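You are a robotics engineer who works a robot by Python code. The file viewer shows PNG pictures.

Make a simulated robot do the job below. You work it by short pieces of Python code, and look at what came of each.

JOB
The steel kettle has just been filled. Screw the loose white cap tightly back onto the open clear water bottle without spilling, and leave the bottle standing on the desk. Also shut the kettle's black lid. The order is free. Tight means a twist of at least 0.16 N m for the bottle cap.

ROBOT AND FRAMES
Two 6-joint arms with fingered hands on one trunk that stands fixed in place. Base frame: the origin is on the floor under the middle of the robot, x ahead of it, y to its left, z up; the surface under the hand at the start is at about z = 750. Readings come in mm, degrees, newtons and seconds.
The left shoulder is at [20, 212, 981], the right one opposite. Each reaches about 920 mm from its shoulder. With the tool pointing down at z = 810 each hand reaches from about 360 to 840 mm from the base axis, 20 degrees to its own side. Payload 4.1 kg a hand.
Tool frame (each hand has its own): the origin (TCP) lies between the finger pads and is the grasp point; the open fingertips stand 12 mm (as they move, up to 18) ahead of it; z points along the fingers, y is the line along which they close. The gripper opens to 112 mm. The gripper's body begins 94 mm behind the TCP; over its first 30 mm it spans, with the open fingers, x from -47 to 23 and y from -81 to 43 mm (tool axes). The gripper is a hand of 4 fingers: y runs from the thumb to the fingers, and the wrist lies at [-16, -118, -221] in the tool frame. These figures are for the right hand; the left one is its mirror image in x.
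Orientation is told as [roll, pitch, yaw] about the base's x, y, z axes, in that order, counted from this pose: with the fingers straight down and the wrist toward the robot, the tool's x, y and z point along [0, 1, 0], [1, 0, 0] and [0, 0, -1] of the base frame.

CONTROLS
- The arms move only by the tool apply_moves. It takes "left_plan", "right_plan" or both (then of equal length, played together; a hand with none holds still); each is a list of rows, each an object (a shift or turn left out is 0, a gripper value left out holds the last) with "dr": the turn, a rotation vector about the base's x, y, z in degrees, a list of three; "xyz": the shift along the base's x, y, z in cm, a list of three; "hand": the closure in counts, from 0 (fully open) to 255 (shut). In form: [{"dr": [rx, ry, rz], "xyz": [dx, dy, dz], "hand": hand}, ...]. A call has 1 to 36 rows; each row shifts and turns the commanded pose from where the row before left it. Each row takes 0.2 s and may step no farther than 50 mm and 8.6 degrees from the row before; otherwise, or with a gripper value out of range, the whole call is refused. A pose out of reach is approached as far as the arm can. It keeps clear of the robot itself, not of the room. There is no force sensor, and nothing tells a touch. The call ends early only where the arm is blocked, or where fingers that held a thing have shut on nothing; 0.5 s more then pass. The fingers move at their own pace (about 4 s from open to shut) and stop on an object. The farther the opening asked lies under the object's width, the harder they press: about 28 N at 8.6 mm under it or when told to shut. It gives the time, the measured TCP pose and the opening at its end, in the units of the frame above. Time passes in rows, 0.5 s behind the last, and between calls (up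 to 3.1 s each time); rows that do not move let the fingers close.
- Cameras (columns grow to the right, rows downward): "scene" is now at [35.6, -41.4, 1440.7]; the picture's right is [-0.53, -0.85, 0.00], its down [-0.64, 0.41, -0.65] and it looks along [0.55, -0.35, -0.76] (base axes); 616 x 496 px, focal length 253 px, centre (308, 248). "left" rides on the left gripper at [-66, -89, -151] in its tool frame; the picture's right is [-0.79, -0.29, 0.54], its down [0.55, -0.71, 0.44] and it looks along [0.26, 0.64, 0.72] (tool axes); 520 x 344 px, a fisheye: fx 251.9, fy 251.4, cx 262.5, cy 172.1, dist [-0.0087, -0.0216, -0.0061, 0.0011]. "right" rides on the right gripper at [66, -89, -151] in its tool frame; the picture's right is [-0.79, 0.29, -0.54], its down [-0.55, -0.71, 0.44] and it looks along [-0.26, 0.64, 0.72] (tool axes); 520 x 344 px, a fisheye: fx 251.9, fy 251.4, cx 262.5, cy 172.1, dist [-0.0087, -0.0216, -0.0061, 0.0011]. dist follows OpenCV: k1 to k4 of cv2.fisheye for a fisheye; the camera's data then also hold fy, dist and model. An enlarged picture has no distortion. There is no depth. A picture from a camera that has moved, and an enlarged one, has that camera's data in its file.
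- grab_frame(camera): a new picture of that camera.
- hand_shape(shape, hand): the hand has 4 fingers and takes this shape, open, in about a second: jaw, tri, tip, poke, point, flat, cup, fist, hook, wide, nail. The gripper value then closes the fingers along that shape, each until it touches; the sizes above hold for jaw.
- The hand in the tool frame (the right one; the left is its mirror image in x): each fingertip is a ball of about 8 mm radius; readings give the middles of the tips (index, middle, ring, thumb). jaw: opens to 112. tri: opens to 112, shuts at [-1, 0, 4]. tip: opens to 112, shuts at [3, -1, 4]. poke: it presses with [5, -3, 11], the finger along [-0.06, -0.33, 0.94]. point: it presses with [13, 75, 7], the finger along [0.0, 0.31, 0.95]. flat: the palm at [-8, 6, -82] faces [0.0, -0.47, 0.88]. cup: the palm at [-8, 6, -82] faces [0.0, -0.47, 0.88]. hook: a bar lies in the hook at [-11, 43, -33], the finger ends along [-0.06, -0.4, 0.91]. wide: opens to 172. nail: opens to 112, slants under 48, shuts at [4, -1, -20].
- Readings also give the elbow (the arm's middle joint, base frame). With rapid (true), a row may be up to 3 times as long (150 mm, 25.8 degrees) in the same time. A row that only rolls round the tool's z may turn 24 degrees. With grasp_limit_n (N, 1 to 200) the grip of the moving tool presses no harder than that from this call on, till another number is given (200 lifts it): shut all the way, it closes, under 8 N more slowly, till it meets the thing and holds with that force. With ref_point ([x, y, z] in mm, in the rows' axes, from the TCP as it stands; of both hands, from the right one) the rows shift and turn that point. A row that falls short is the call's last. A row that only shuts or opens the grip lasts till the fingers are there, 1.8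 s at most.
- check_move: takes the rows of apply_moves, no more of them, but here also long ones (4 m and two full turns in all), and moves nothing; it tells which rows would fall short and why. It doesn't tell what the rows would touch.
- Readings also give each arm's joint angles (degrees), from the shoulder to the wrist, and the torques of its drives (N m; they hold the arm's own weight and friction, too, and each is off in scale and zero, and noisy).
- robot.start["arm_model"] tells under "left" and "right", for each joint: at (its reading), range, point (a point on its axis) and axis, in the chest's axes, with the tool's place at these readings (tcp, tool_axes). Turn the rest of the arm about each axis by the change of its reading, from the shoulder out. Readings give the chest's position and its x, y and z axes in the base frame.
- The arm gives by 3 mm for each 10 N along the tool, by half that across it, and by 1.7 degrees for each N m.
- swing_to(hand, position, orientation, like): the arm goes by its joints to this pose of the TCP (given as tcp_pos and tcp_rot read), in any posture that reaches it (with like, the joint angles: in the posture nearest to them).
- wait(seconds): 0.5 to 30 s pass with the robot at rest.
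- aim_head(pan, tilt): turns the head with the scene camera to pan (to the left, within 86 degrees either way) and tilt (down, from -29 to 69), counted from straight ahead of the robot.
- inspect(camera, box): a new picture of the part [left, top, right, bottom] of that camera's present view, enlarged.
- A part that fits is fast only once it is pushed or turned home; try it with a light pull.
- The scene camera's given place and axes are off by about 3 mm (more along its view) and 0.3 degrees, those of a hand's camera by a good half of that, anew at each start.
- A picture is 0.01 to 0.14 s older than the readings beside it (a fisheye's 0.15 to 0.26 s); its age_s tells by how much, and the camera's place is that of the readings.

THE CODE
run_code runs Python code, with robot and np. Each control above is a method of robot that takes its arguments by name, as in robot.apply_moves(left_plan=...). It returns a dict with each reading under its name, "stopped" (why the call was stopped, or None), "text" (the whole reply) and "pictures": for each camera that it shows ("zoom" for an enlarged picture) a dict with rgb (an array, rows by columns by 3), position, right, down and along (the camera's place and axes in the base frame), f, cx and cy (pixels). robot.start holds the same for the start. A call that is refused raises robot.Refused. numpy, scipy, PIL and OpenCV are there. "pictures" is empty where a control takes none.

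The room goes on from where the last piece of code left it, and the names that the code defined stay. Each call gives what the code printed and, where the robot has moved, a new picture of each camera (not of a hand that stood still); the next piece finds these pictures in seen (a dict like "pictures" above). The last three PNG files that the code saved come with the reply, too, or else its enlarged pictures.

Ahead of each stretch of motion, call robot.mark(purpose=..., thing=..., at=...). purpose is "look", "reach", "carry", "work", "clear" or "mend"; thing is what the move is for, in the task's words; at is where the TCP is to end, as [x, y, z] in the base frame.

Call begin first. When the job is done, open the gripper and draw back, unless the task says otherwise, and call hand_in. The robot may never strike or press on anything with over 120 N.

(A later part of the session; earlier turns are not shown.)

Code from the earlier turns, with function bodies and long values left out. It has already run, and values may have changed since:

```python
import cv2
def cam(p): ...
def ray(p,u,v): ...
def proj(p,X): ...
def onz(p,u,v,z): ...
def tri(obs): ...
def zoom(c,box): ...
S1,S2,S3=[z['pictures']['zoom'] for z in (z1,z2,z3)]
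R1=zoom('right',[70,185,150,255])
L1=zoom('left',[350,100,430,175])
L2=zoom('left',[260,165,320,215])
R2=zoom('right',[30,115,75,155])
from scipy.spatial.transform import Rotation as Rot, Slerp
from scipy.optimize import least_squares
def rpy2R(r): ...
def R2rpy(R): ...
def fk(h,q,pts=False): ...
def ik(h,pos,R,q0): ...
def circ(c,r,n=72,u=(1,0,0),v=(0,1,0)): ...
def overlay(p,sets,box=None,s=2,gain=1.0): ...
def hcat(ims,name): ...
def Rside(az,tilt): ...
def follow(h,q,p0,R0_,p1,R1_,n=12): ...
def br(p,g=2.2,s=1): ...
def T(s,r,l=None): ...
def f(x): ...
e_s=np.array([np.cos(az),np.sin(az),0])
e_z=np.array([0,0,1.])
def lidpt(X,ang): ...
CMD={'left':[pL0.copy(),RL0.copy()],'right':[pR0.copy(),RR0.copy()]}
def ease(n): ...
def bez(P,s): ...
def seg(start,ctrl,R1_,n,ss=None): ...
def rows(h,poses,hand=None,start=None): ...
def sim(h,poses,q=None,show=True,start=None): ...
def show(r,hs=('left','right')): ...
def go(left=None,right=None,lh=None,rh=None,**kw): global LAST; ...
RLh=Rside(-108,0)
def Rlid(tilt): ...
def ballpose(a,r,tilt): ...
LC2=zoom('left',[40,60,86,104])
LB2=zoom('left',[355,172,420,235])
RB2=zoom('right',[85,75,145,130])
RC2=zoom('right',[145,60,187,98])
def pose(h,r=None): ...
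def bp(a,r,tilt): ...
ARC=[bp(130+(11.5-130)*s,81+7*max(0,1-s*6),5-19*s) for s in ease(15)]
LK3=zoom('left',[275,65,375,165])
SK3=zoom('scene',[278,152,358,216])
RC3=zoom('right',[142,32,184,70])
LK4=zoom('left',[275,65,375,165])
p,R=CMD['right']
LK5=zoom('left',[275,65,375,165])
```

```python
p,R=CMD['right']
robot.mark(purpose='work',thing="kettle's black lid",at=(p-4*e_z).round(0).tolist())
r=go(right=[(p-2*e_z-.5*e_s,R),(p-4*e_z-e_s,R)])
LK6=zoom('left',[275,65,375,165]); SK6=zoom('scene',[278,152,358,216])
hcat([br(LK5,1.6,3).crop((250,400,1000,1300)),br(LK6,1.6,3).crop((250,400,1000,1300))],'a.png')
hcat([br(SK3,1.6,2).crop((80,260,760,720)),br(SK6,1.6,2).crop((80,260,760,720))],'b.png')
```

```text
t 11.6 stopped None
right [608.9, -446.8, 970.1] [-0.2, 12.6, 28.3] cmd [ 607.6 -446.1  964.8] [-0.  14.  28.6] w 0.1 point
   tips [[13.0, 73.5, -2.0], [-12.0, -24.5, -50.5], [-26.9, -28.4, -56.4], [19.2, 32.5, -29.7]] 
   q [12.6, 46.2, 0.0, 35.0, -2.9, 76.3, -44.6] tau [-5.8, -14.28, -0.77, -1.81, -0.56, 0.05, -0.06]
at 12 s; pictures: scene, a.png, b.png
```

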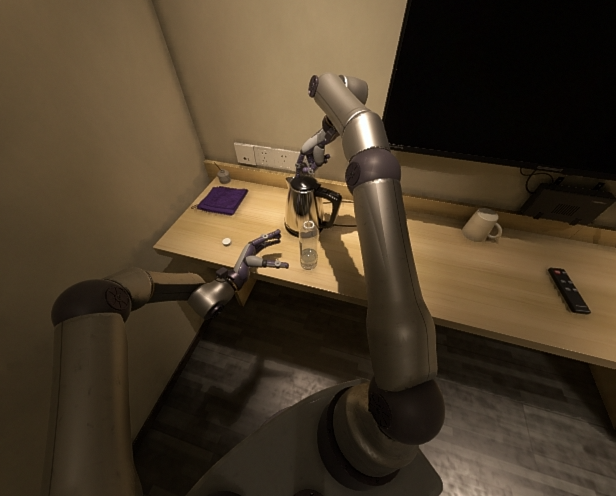

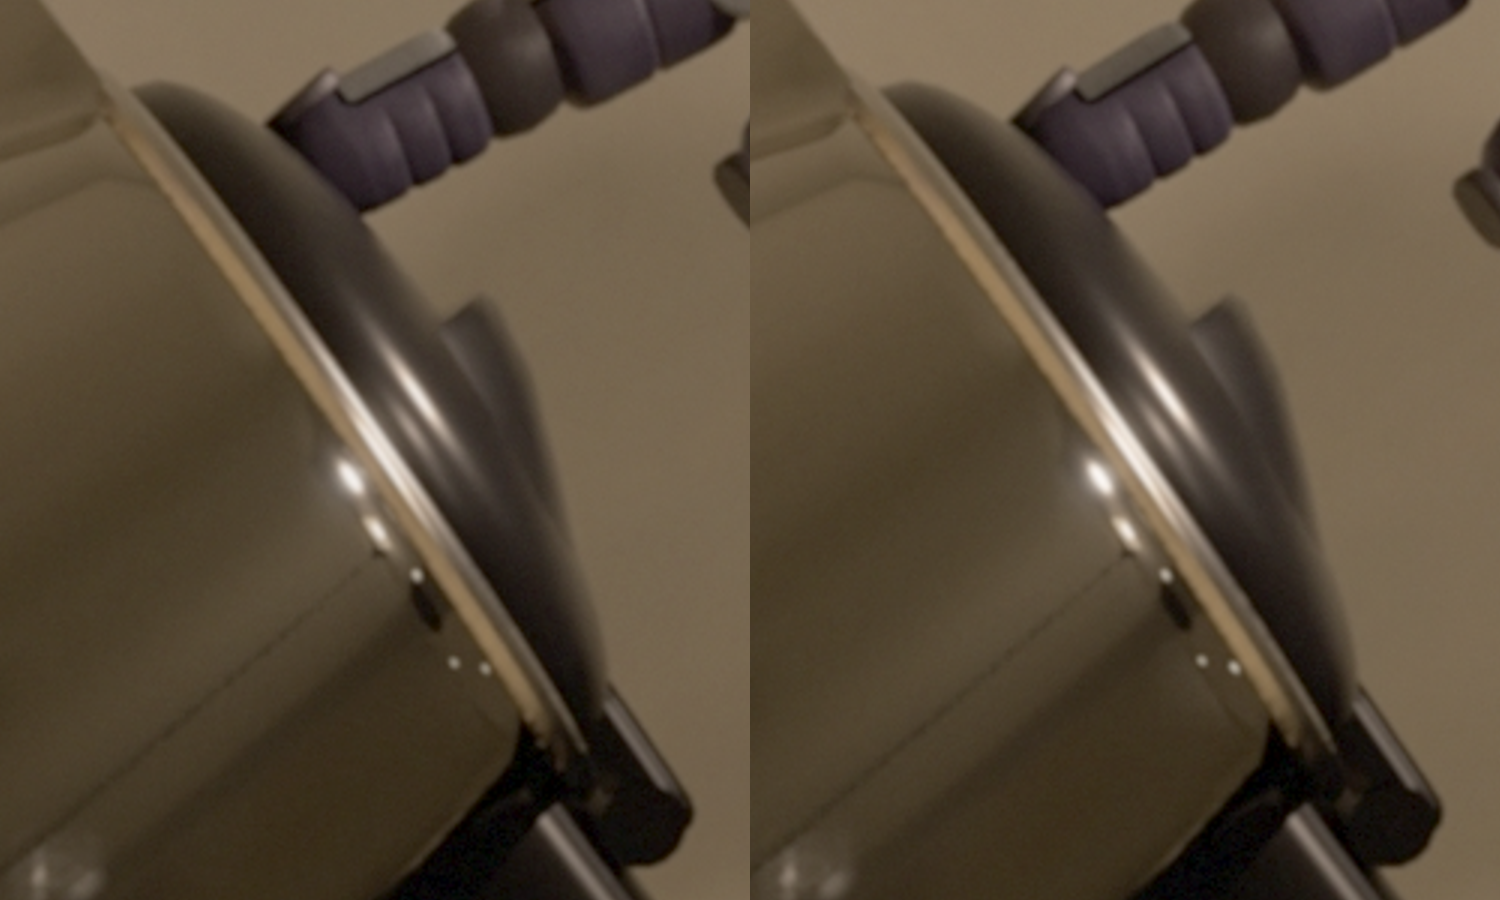

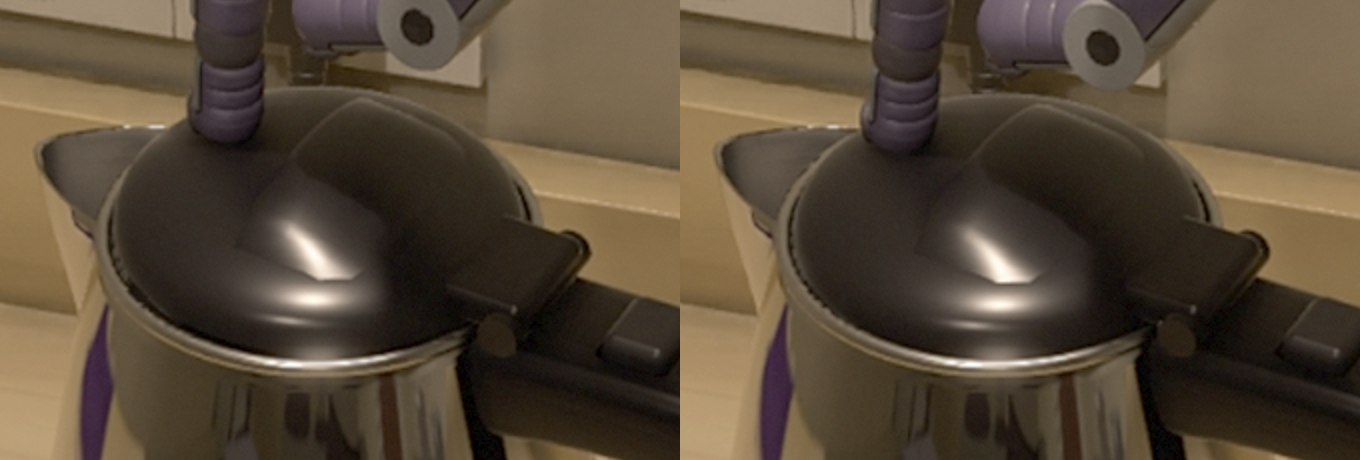

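```python
p,R=CMD['right']
P=seg(CMD['right'],[p+[0,0,35],p+[3,8,55]],Rot.from_euler('z',2,degrees=True).as_matrix()@Rlid(-6),4)
robot.mark(purpose='clear',thing="kettle's black lid",at=P[-1][0].round(0).tolist())
r=go(right=P)
LK7=zoom('left',[275,65,375,165]); SK7=zoom('scene',[278,152,358,216])
hcat([br(LK6,1.6,3).crop((250,400,1000,1300)),br(LK7,1.6,3).crop((250,400,1000,1300))],'a.png')
br(SK7,1.6,1).save('b.png')
print('ring left only',tri([(LB2,229,245),(L1,197,176)]),'right only',tri([(RB2,294,272),(R1,299,184)]))
def blob(p,uv,rad=90):
    im=p['rgb'].astype(float); b=cv2.GaussianBlur(im[:,:,2],(0,0),1)
    v0=b[int(uv[1]),int(uv[0])]; m=(b>0.86*v0).astype(np.uint8)
    n,lab=cv2.connectedComponents(m); m=(lab==lab[int(uv[1]),int(uv[0])]).astype(np.uint8)
    c=max(cv2.findContours(m,cv2.RETR_EXTERNAL,cv2.CHAIN_APPROX_NONE)[0],key=len)[:,0,:]
    return c
br(RC3,1.4).save('c.png')
```

```text
t 12.8 stopped None
right [611.4, -438.4, 1018.5] [-0.2, 6.2, 30.7] cmd [ 610.6 -438.1 1019.8] [ 0.   6.  30.6] w 105.7 point
   tips [[12.7, 72.4, -1.3], [-12.0, -24.5, -50.5], [-26.9, -28.4, -56.4], [19.2, 32.5, -29.7]] 
   q [12.2, 44.0, 0.0, 29.8, 2.5, 79.9, -47.6] tau [-7.68, -21.05, -0.76, -5.98, -0.25, -0.46, 0.17]
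ring left only (array([ 469.09, -318.53,  938.32]), [0.9, 0.9]) right only (array([ 472.44, -321.33,  940.12]), [0.1, 0.1])
at 13 s; pictures: scene, right, a.png, b.png, c.png
```

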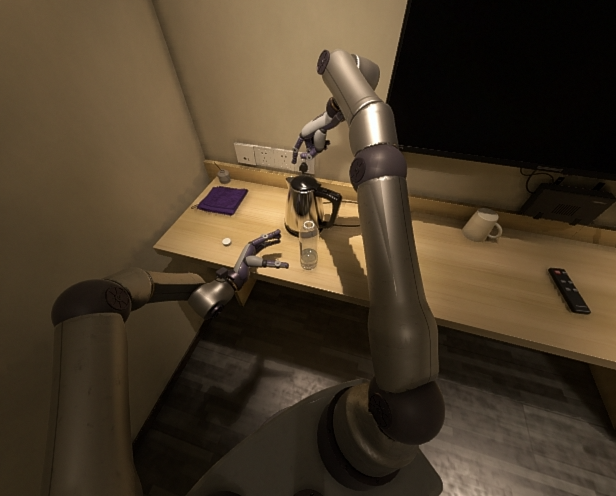

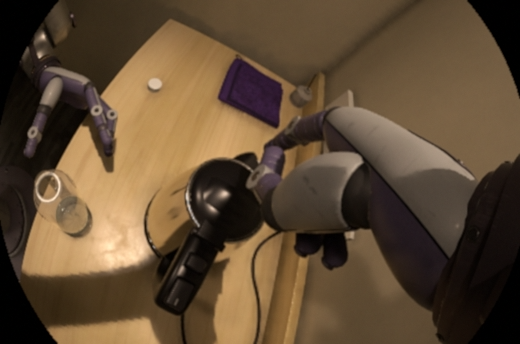

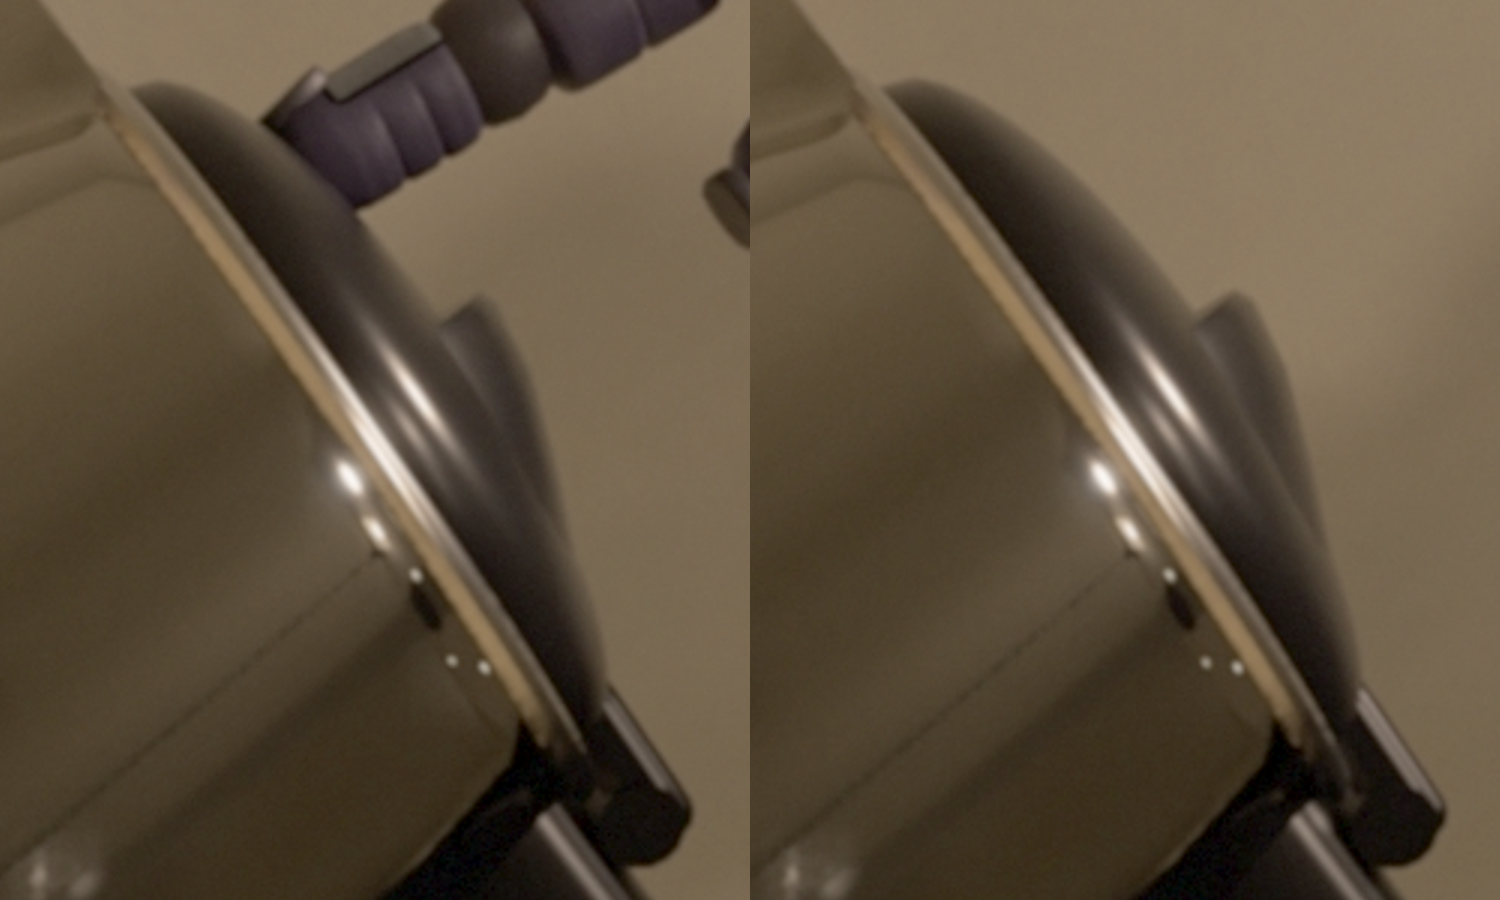

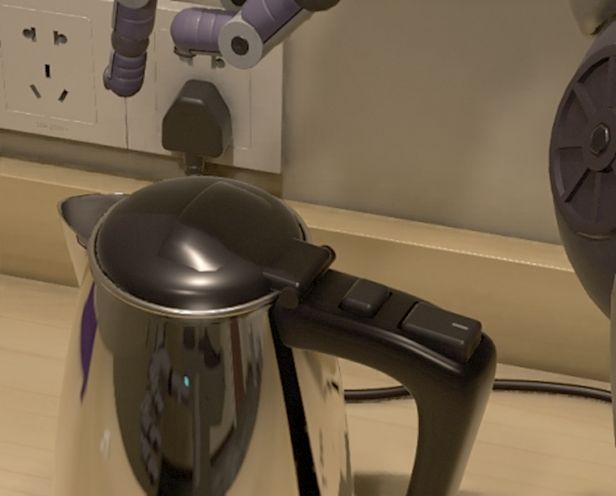

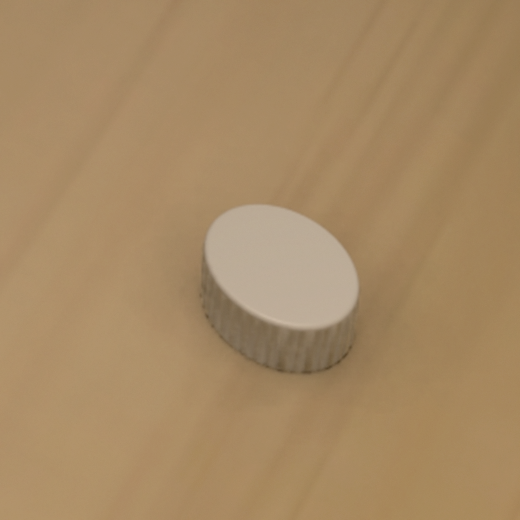

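```python
print(tri([(RC3,282,266),(RC2,271,250),(R2,293.5,267)]))
CAP=np.array([712.,-121.,761.])
Rc=rpy2R([0,0,40]); pc=CAP+[0,0,55]
p,R=CMD['right']
PR=seg(CMD['right'],[p+[20,130,10],pc+[-5,-10,150],pc],Rc,15)
pb=np.array([469.,-320.5,850])+4*RLh[:,2]
PL=seg(CMD['left'],[pb],RLh,7); PL+= [PL[-1]]*8
sim('right',PR)
print(robot.check_move(left_plan=rows('left',PL),right_plan=rows('right',PR))['text'])
```

```text
(array([ 709.62, -124.15,  767.47]), [0.7, 0.6, 1.2])
[ 613. -422. 1021.] step 16 0.4 [ 11.  42.  34.   3.  77. -47.] dq 4 e 0.0 el [ 292. -347. 1199.] wr [ 540. -486. 1253.]
[ 617. -402. 1021.] step 21 0.6 [  9.  41.  39.   2.  74. -45.] dq 5 e 0.0 el [ 287. -340. 1209.] wr [ 544. -466. 1252.]
[ 623. -376. 1019.] step 26 0.7 [  7.  40.  43.   2.  71. -44.] dq 4 e 0.0 el [ 284. -331. 1217.] wr [ 549. -442. 1250.]
[ 631. -347. 1015.] step 30 0.8 [  4.  39.  47.   1.  67. -42.] dq 4 e 0.0 el [ 283. -320. 1223.] wr [ 556. -415. 1246.]
[ 640. -316. 1009.] step 34 0.8 [  1.  40.  50.   0.  64. -40.] dq 3 e 0.0 el [ 286. -307. 1226.] wr [ 564. -386. 1238.]
[ 650. -283.  999.] step 36 0.9 [ -1.  41.  52.  -0.  60. -38.] dq 3 e 0.0 el [ 291. -294. 1225.] wr [ 574. -355. 1228.]
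[ 661. -250.  986.] step 37 0.9 [ -4.  43.  53.  -1.  57. -36.] dq 3 e 0.0 el [ 298. -280. 1221.] wr [ 585. -324. 1214.]
[ 672. -219.  969.] step 37 0.9 [ -6.  45.  54.  -1.  54. -34.] dq 3 e 0.0 el [ 307. -266. 1214.] wr [ 595. -296. 1196.]
[ 683. -192.  949.] step 36 0.9 [ -7.  48.  54.  -2.  51. -33.] dq 3 e 0.0 el [ 317. -253. 1204.] wr [ 605. -270. 1175.]
[ 692. -168.  927.] step 34 0.9 [ -8.  50.  54.  -1.  48. -33.] dq 3 e 0.0 el [ 326. -241. 1192.] wr [ 614. -249. 1152.]
[ 700. -150.  903.] step 31 0.8 [ -9.  53.  54.  -1.  45. -33.] dq 3 e 0.0 el [ 336. -232. 1180.] wr [ 621. -233. 1127.]
[ 705. -136.  878.] step 28 0.8 [ -9.  56.  55.  -0.  42. -34.] dq 3 e 0.0 el [ 344. -225. 1167.] wr [ 626. -221. 1102.]
[ 709. -128.  855.] step 25 0.7 [ -9.  58.  55.   1.  39. -36.] dq 3 e 0.0 el [ 350. -221. 1155.] wr [ 629. -214. 1077.]
[ 711. -123.  833.] step 22 0.6 [ -8.  60.  55.   2.  37. -37.] dq 2 e 0.0 el [ 356. -219. 1145.] wr [ 631. -210. 1055.]
[ 712. -121.  816.] step 18 0.4 [ -8.  61.  55.   3.  35. -39.] dq 2 e 0.0 el [ 360. -218. 1136.] wr [ 632. -210. 1037.]
every row is in reach
left fingertips at the last pose, as now bent (base frame): [[526.0, -347.0, 863.0], [527.0, -348.0, 840.0], [528.0, -344.0, 817.0], [406.0, -306.0, 851.0]]
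right fingertips at the last pose, as now bent (base frame): [[759.0, -65.0, 816.0], [700.0, -146.0, 865.0], [708.0, -160.0, 872.0], [725.0, -86.0, 845.0]]
at 13 s; pictures: scene
```

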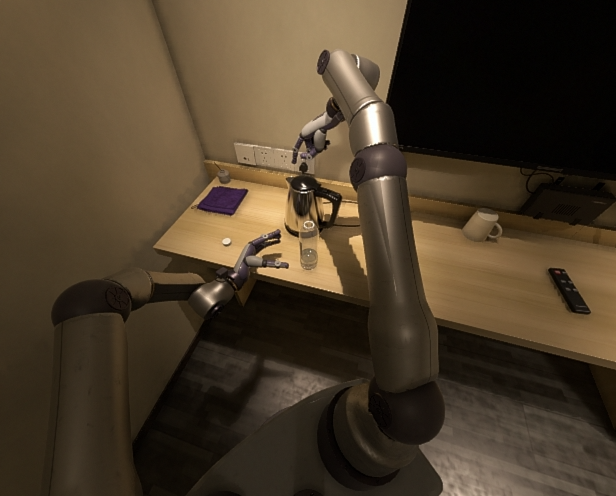

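```python
robot.mark(purpose='reach',thing='white cap (left hand: water bottle)',at=pc.round(0).tolist())
LAST=robot.hand_shape(shape='tri',hand='right'); show(LAST,['right'])
r=go(left=PL,right=PR,lh=[0]*5+[70]*10,rh=125)
```

```text
t 13.7 stopped None
right [611.3, -438.7, 1018.4] [-0.2, 6.2, 30.7] cmd [ 610.6 -438.1 1019.8] [ 0.   6.  30.6] w 103.7 tri
   tips [[12.3, 63.2, 4.2], [-10.6, 57.9, 4.8], [-27.2, -21.8, -46.7], [1.3, -59.8, 3.4]] 
   q [12.3, 44.0, 0.0, 29.8, 2.5, 79.9, -47.6] tau [-7.75, -20.76, -0.33, -5.83, -0.22, -0.52, 0.08]
t 17.2 stopped None
left [468.8, -326.5, 851.6] [-89.9, -0.1, -17.7] cmd [ 467.8 -324.3  850. ] [-90.   0. -18.] w 83.5 jaw
   tips [[-9.9, 47.9, 4.6], [11.1, 48.3, 4.3], [33.2, 49.2, -0.3], [-0.4, -49.1, 4.3]] 
   q [-24.2, 79.6, 0.0, 79.9, 127.1, 57.5, -79.8] tau [-6.95, -21.9, -0.36, -4.64, 0.65, 1.53, -0.07]
right [711.1, -119.3, 816.2] [0.1, 0.3, 39.9] cmd [ 712. -121.  816.] [ 0.  0. 40.] w 56.7 tri
   tips [[8.6, 35.7, 3.8], [-10.8, 36.1, 5.6], [-27.4, -21.5, -46.5], [0.9, -38.1, 2.6]] 
   q [-8.2, 61.1, 0.0, 55.7, 1.9, 35.4, -37.9] tau [-8.77, -23.56, -0.77, -5.74, -0.28, -0.83, 0.09]
at 17 s; pictures: scene, right, left
```

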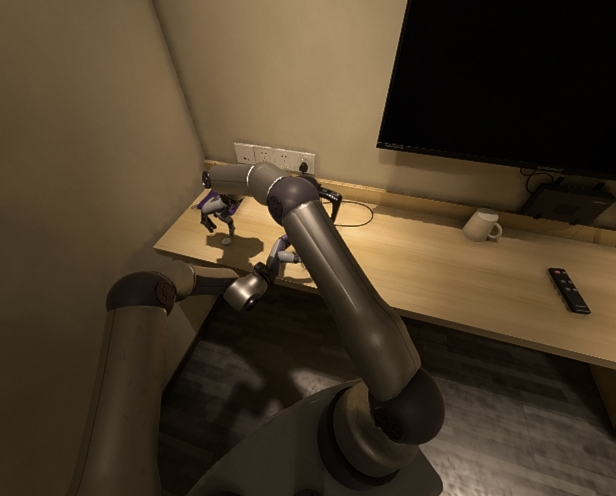

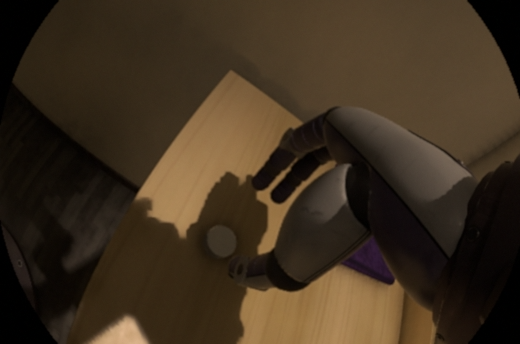

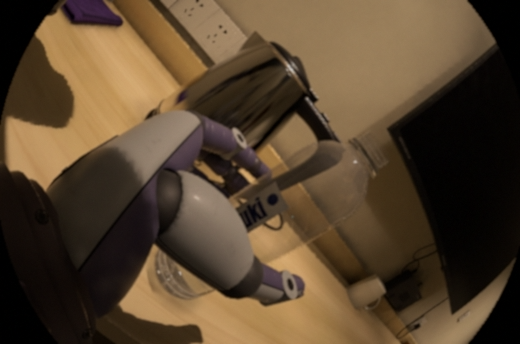

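```python
RC4=zoom('right',[185,160,305,290]); LB4=zoom('left',[330,125,400,195]); LB5=zoom('left',[140,110,400,320]); SC4=zoom('scene',[185,190,265,255])
def tips(h):
    p,R=pose(h); return [p+R@np.array(t) for t in LAST[h+'_fingertips']]
def balls(pic,h,idx=(0,1,2,3)):
    o=[]
    for i in idx:
        t=tips(h)[i]; d=t-pic['position'];d/=np.linalg.norm(d);u=np.cross(d,[0.1,0.2,1]);u/=np.linalg.norm(u)
        o.append(circ(t,8,16,u,np.cross(d,u)))
    return np.vstack(o)
hcat([overlay(RC4,[circ(CAP,15,36),circ(CAP-[0,0,13],15,36),balls(RC4,'right')],None,2,3),overlay(SC4,[circ(CAP,15,36),balls(SC4,'right')],(100,0,480,496),2,2)],'a.png')
B=np.array([470,-319.5])
f=lambda z,r:circ([B[0],B[1],z],r,48)
hcat([overlay(LB5,[f(938,15),f(952,13),f(910,29),f(850,29),f(800,29),f(752,27),balls(LB5,'left')],None,2,2)],'b.png')
hcat([overlay(LB4,[f(938,15),f(952,13)],None,2,2)],'c.png')
```

```text
at 17 s; pictures: a.png, b.png, c.png
```

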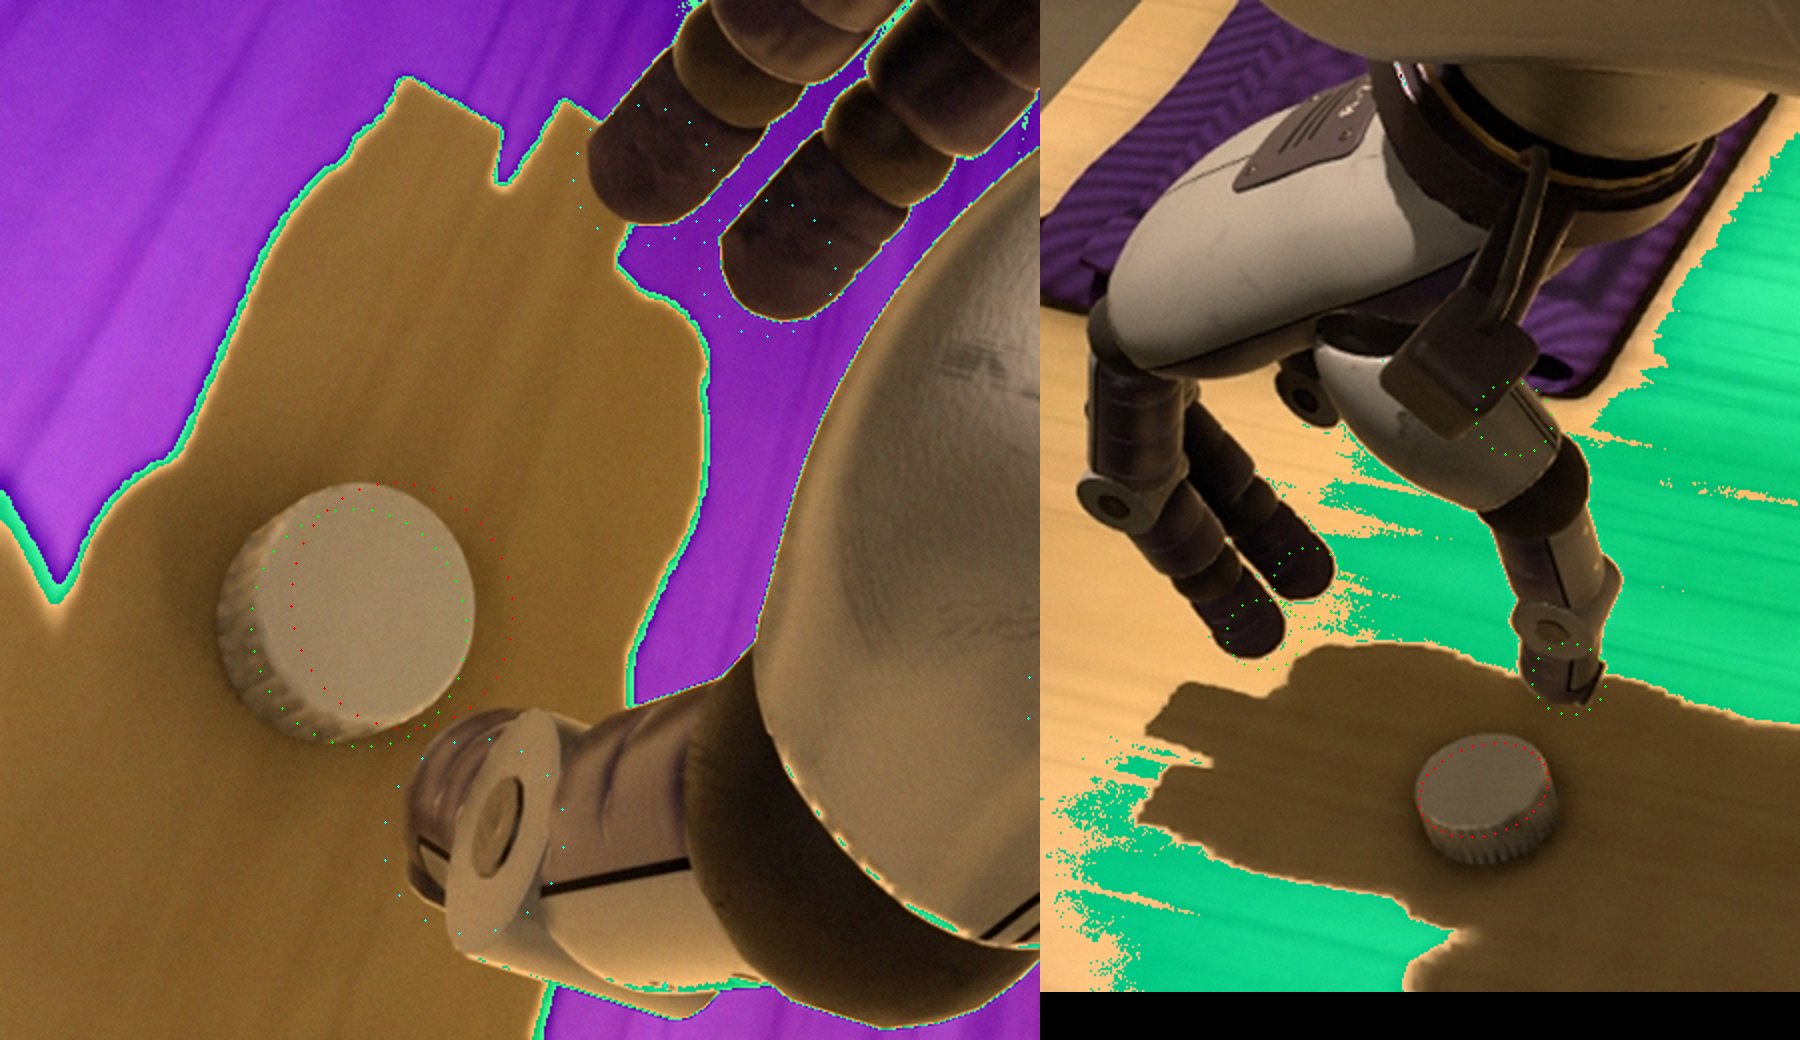

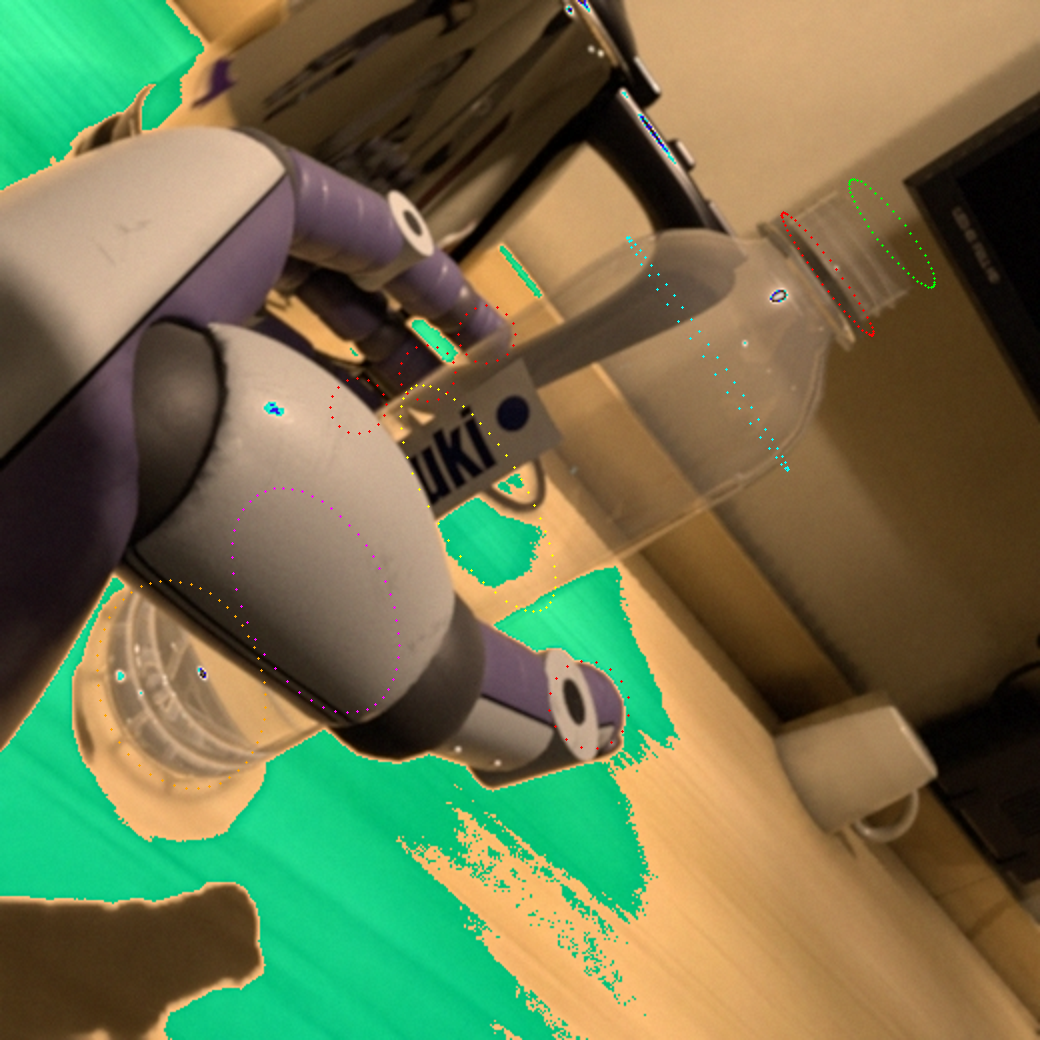

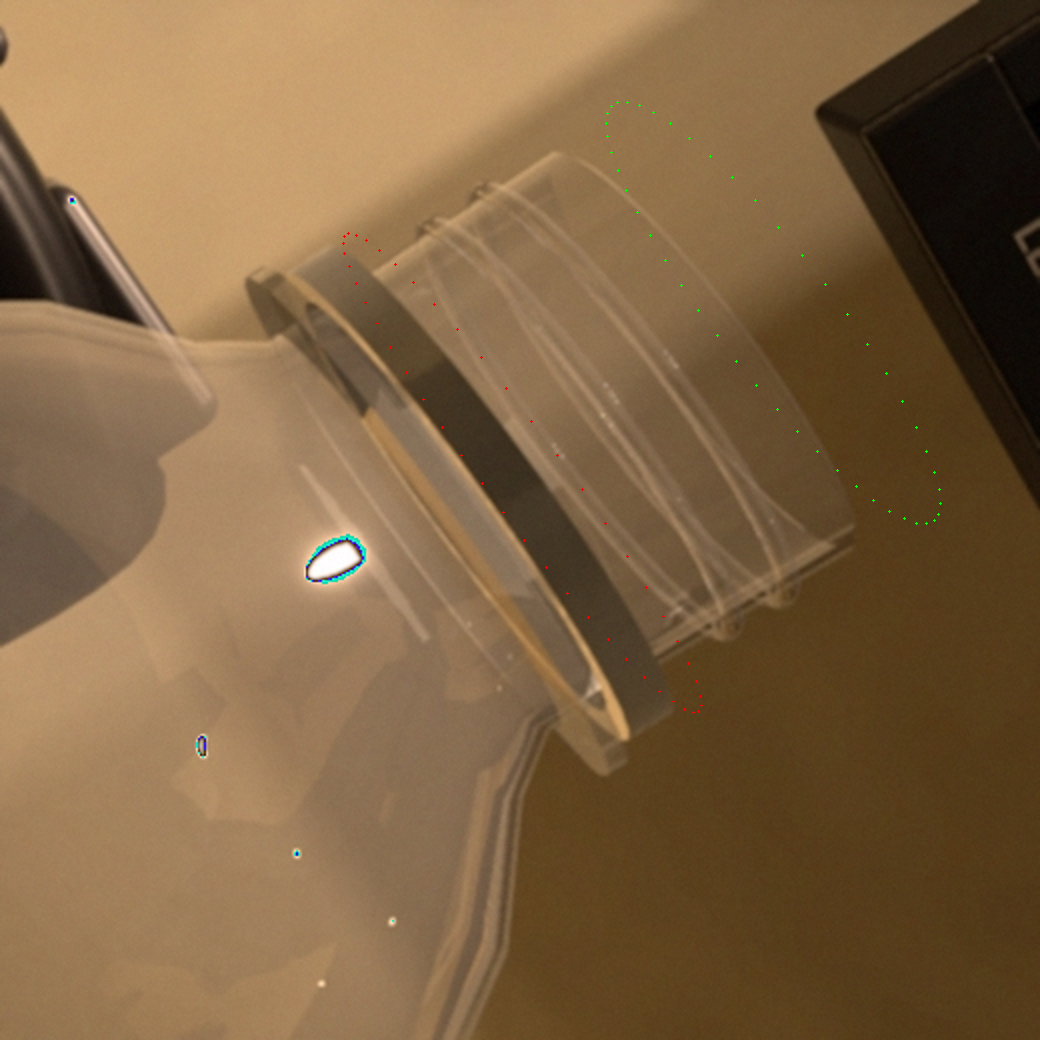

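```python
_ov=overlay
def overlay(p,sets,box=None,s=2,gain=1.0): return _ov(p,sets,box,s,float(gain))
def edge(p,uv,rmin,rmax,n=72,ch=2):
    from scipy.ndimage import map_coordinates
    b=cv2.GaussianBlur(p['rgb'][:,:,ch].astype(float),(0,0),1.0); o=[]
    for a in np.linspace(0,2*np.pi,n,endpoint=False):
        rr=np.arange(rmin,rmax,.25); v=map_coordinates(b,[uv[1]+rr*np.sin(a),uv[0]+rr*np.cos(a)],order=1)
        g=v[4:]-v[:-4]; i=np.argmin(g)+2; o.append((uv[0]+rr[i]*np.cos(a),uv[1]+rr[i]*np.sin(a)))
    return np.array(o)
def fitc(p,E,z):
    X=np.array([onz(p,u,v,z)[:2] for u,v in E])
    s=least_squares(lambda x:np.linalg.norm(X-x[:2],axis=1)-x[2],[*X.mean(0),15],loss='cauchy',f_scale=.15)
    return s.x,np.median(abs(s.fun))
V=dict(RC4=(RC4,(182,302),40,75),RC3=(RC3,(282,266),40,95),RC2=(RC2,(271,250),25,70),R2=(R2,(293.5,267),18,60),S2=(S2,(282,218),15,42),L2=(L2,(246.5,255),20,52),LC2=(LC2,(307,265),30,125))
obs={}
for k,(p,uv,a,b) in V.items():
    E=edge(p,uv,a,b); x,e=fitc(p,E,761); print(k,x,round(e,2),fitc(p,E,765)[0]); obs[k]=(p,*proj(p,[x[0],x[1],761])[0])
print(tri(list(obs.values())));print(tri([obs[k] for k in('RC4','RC3','RC2','R2')]));print(tri([obs[k] for k in('RC4','RC3')]),tri([obs[k] for k in('LC2','L2')]))
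```

```text
RC4 [ 707.42 -118.92   14.57] 0.09 [ 705.38 -119.05   14.29]
RC3 [ 712.   -119.59   15.  ] 0.06 [ 710.1  -122.65   14.85]
RC2 [ 715.19 -117.6    15.11] 0.08 [ 711.6  -121.6    14.95]
R2 [ 715.36 -121.67   14.96] 0.06 [ 712.81 -123.09   14.86]
S2 [ 715.16 -121.25   15.02] 0.08 [ 711.16 -120.78   14.94]
L2 [ 708.88 -122.14   14.89] 0.07 [ 705.95 -121.63   14.78]
LC2 [ 705.3  -121.73   14.91] 0.14 [ 699.07 -120.33   14.53]
(array([ 710.64, -121.24,  762.1 ]), [4.1, 0.9, 2.7, 3.6, 2.4, 2.3, 4.0])
(array([ 710.85, -121.03,  763.36]), [4.6, 0.3, 1.6, 3.1])
(array([ 710.75, -118.75,  758.88]), [2.0, 2.0]) (array([ 711.85, -122.93,  756.83]), [0.2, 0.2])
at 17 s; pictures: none, as the robot has not moved
```

```python
t=np.array([709.7,-119.7,767.])
robot.mark(purpose='reach',thing='white cap',at=t.tolist())
r=go(right=seg(CMD['right'],[t+[0,0,20],t],Rc,5),rh=150)
RC5=zoom('right',[205,165,315,275]); SC5=zoom('scene',[195,210,260,262])
E=edge(RC5,proj(RC5,[709.5,-119,758])[0],55,105)
for z in (755,758,761): print(z,fitc(RC5,E,z))
x,_=fitc(RC5,E,757); c=np.array([x[0],x[1],757])
hcat([overlay(RC5,[circ(c,15,36),circ(c-[0,0,13],15,36),balls(RC5,'right')],None,2,2.5),overlay(SC5,[circ(c,15,36),balls(SC5,'right')],(100,0,500,496),2,2)],'a.png')
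```

```text
t 18.5 stopped None
right [709.4, -119.0, 766.0] [0.0, 0.3, 39.8] cmd [ 709.7 -119.7  767. ] [ 0.  0. 40.] w 46.7 tri
   tips [[8.8, 29.8, 4.2], [-10.8, 31.5, 4.3], [-27.4, -21.5, -46.5], [0.1, -32.2, 3.1]] 
   q [-6.6, 64.5, 0.0, 57.6, 3.7, 30.2, -41.0] tau [-9.15, -23.51, -0.49, -5.5, -0.31, -0.78, 0.12]
755 (array([ 714.1 , -119.66,   15.52]), np.float64(0.1752740695082542))
758 (array([ 711.97, -119.77,   15.23]), np.float64(0.17148921692671415))
761 (array([ 709.84, -119.88,   14.95]), np.float64(0.16771733119915577))
at 19 s; pictures: scene, right, a.png
```

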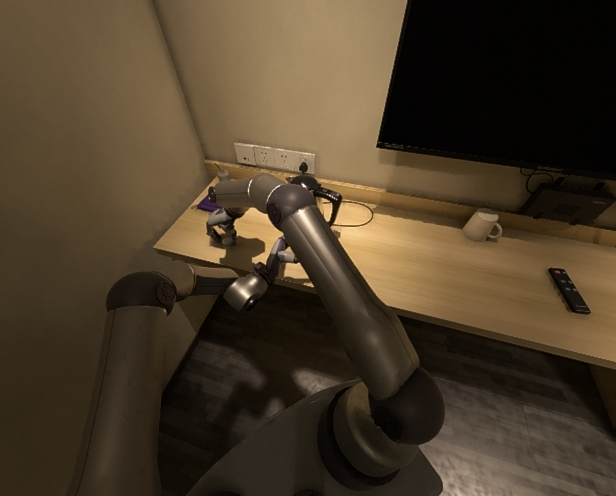

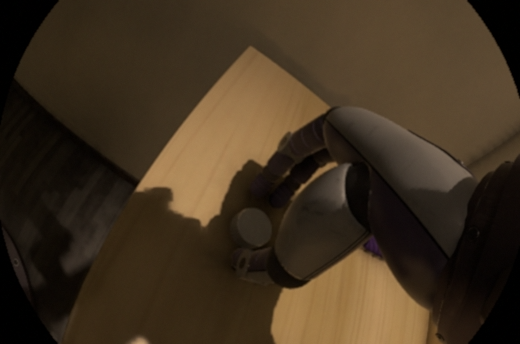

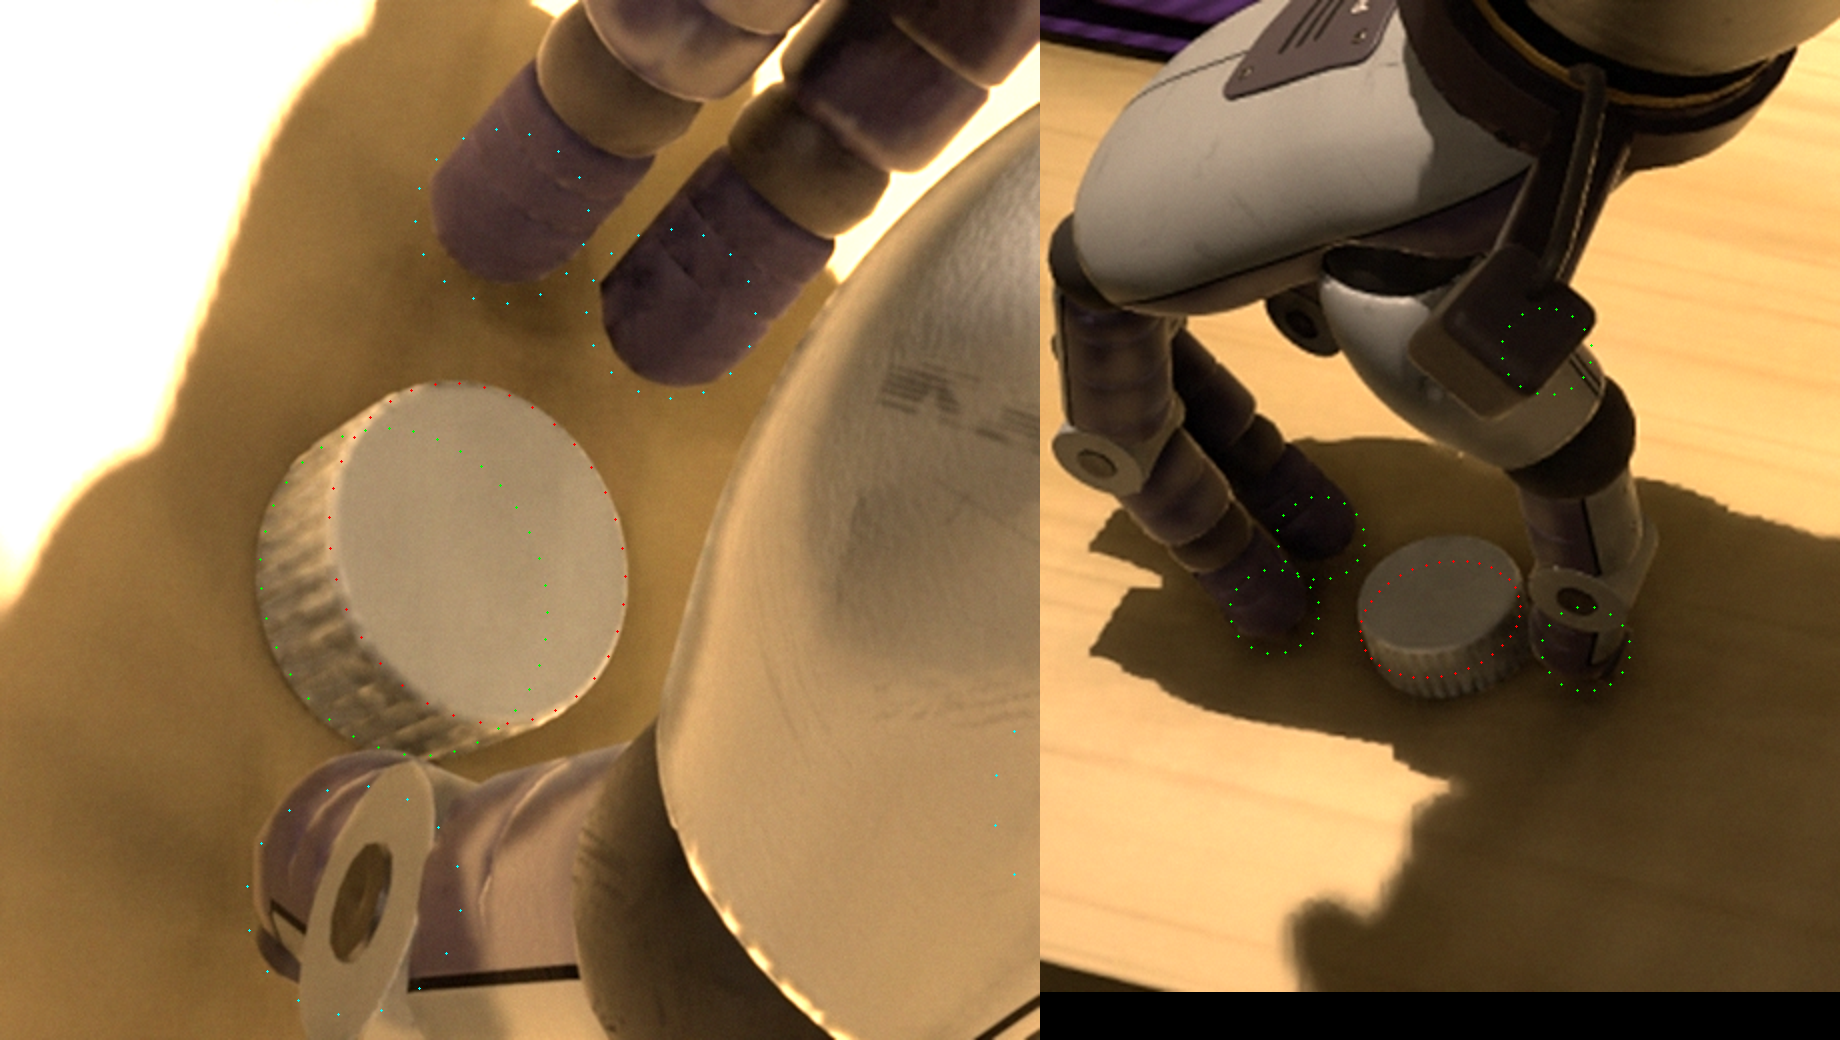

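```python
def sil(p,c):
    im=cv2.GaussianBlur(p['rgb'].astype(float),(0,0),.8); q=im[:,:,2]/(im[:,:,0]+1)
    u,v=proj(p,c)[0]; ring=proj(p,circ(c-[0,0,6],24,40)).astype(int).clip(0,495)
    q1=np.median(q[int(v)-4:int(v)+4,int(u)-4:int(u)+4]); q0=np.median(q[ring[:,1],ring[:,0]])
    m=(q>q0+.3*(q1-q0)).astype(np.uint8); m=cv2.morphologyEx(m,cv2.MORPH_OPEN,np.ones((5,5),np.uint8))
    lim=np.zeros_like(m); cv2.fillConvexPoly(lim,cv2.convexHull(proj(p,np.vstack([circ(c,17.5),circ(c-[0,0,6],17.5)])).astype(np.int32)),1)
    cs=max(cv2.findContours(m*lim,cv2.RETR_EXTERNAL,cv2.CHAIN_APPROX_NONE)[0],key=len)[:,0,:]
    A=np.array([np.arctan2(*ray(p,*x)[1][1::-1]) for x in cs]); 
    return np.linalg.norm((c-p['position'])[:2])*np.sin((A.max()-A.min())/2)
V['RC5']=(RC5,tuple(proj(RC5,[709.84,-119.88,761])[0]),55,105)
for k,(p,uv,a,b) in V.items():
    print(k,round(sil(p,onz(p,*uv,761)),2),'height of camera',round(p['position'][2]-761))
hcat([br(RC4,2,3).crop((250,650,800,1200)),br(RC5,2,2).crop((200,330,700,830)),br(RC3,1.2,3).crop((560,580,1120,1150))],'a.png')
```

```text
RC4 14.79 height of camera 206
RC3 15.2 height of camera 381
RC2 15.18 height of camera 383
R2 15.23 height of camera 592
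S2 15.27 height of camera 680
L2 15.23 height of camera 584
LC2 14.84 height of camera 157
RC5 15.71 height of camera 156
at 19 s; pictures: a.png
```

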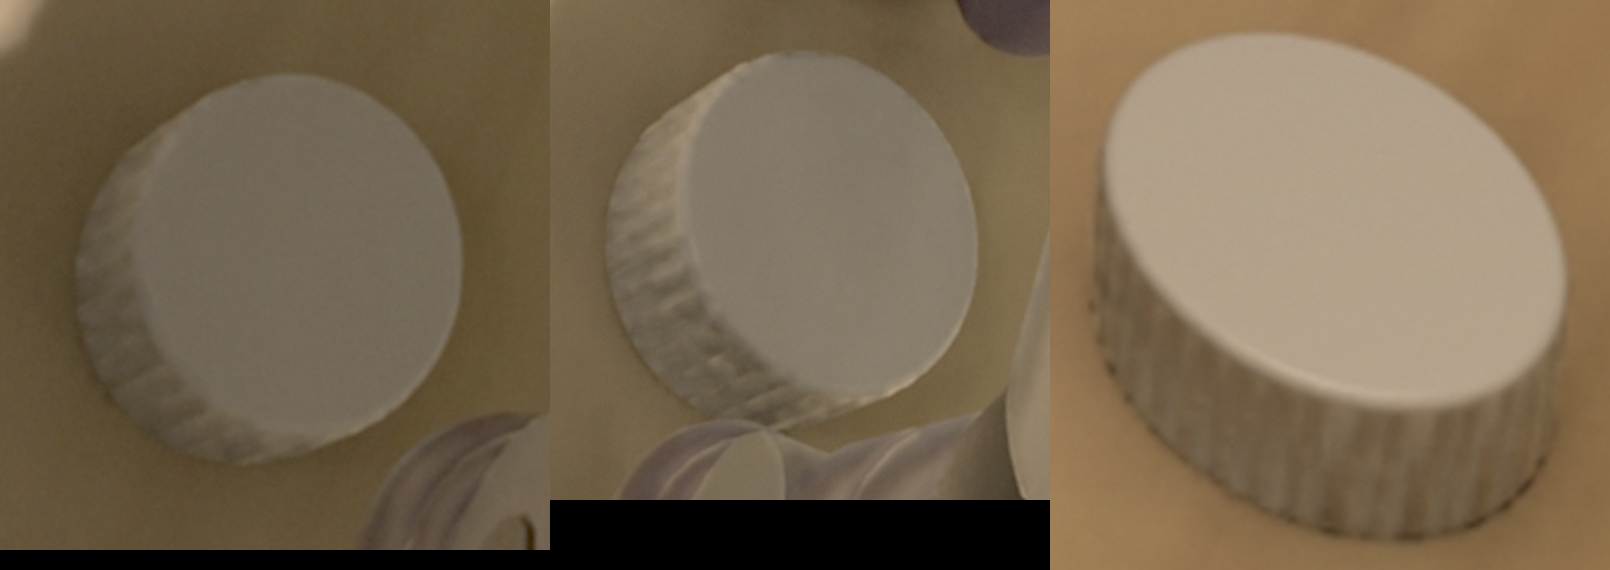

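```python
t=np.array([710.5,-119.7,761.2])
robot.mark(purpose='reach',thing='white cap (left hand: water bottle)',at=t.tolist())
P=seg(CMD['right'],[t],Rc,2); P+=[P[-1]]
L=[tuple(CMD['left'])]*3
r=go(left=L,right=P,lh=[100,100,255],rh=[160,160,255],grasp_limit_n=15)
RC6=zoom('right',[205,165,315,275]); SC6=zoom('scene',[195,210,260,262]); LB6=zoom('left',[330,125,400,195]); LB7=zoom('left',[140,110,400,320])
hcat([br(RC6,2,2),br(SC6,2,2).crop((200,0,1000,992))],'a.png')
hcat([br(LB5,1.4),br(LB7,1.4)],'b.png');hcat([br(LB4,1.4),br(LB6,1.4)],'c.png')
```

```text
t 21.4 stopped None
left [468.7, -326.6, 851.7] [-89.9, -0.1, -17.7] cmd [ 467.8 -324.3  850. ] [-90.   0. -18.] w 46.9 jaw
   tips [[-9.0, 27.9, 3.7], [10.6, 28.6, 3.5], [30.9, 30.0, 0.1], [0.3, -36.0, 3.7]] 
   q [-24.2, 79.6, 0.0, 79.9, 127.1, 57.5, -79.8] tau [-6.54, -21.78, -0.21, -4.44, 0.64, 1.39, -0.11]
right [711.4, -119.9, 762.9] [0.0, 0.1, 39.7] cmd [ 710.5 -119.7  761.2] [ 0.  0. 40.] w 20.9 tri
   tips [[7.5, 16.9, 5.2], [-10.8, 15.0, 4.1], [-26.5, -24.5, -61.4], [-0.6, -22.1, 2.6]] 
   q [-6.4, 65.0, 0.0, 57.1, 4.0, 30.0, -41.5] tau [-8.24, -19.89, -0.62, -4.58, -0.32, -0.56, -0.03]
at 21 s; pictures: scene, right, left, a.png, b.png, c.png
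```

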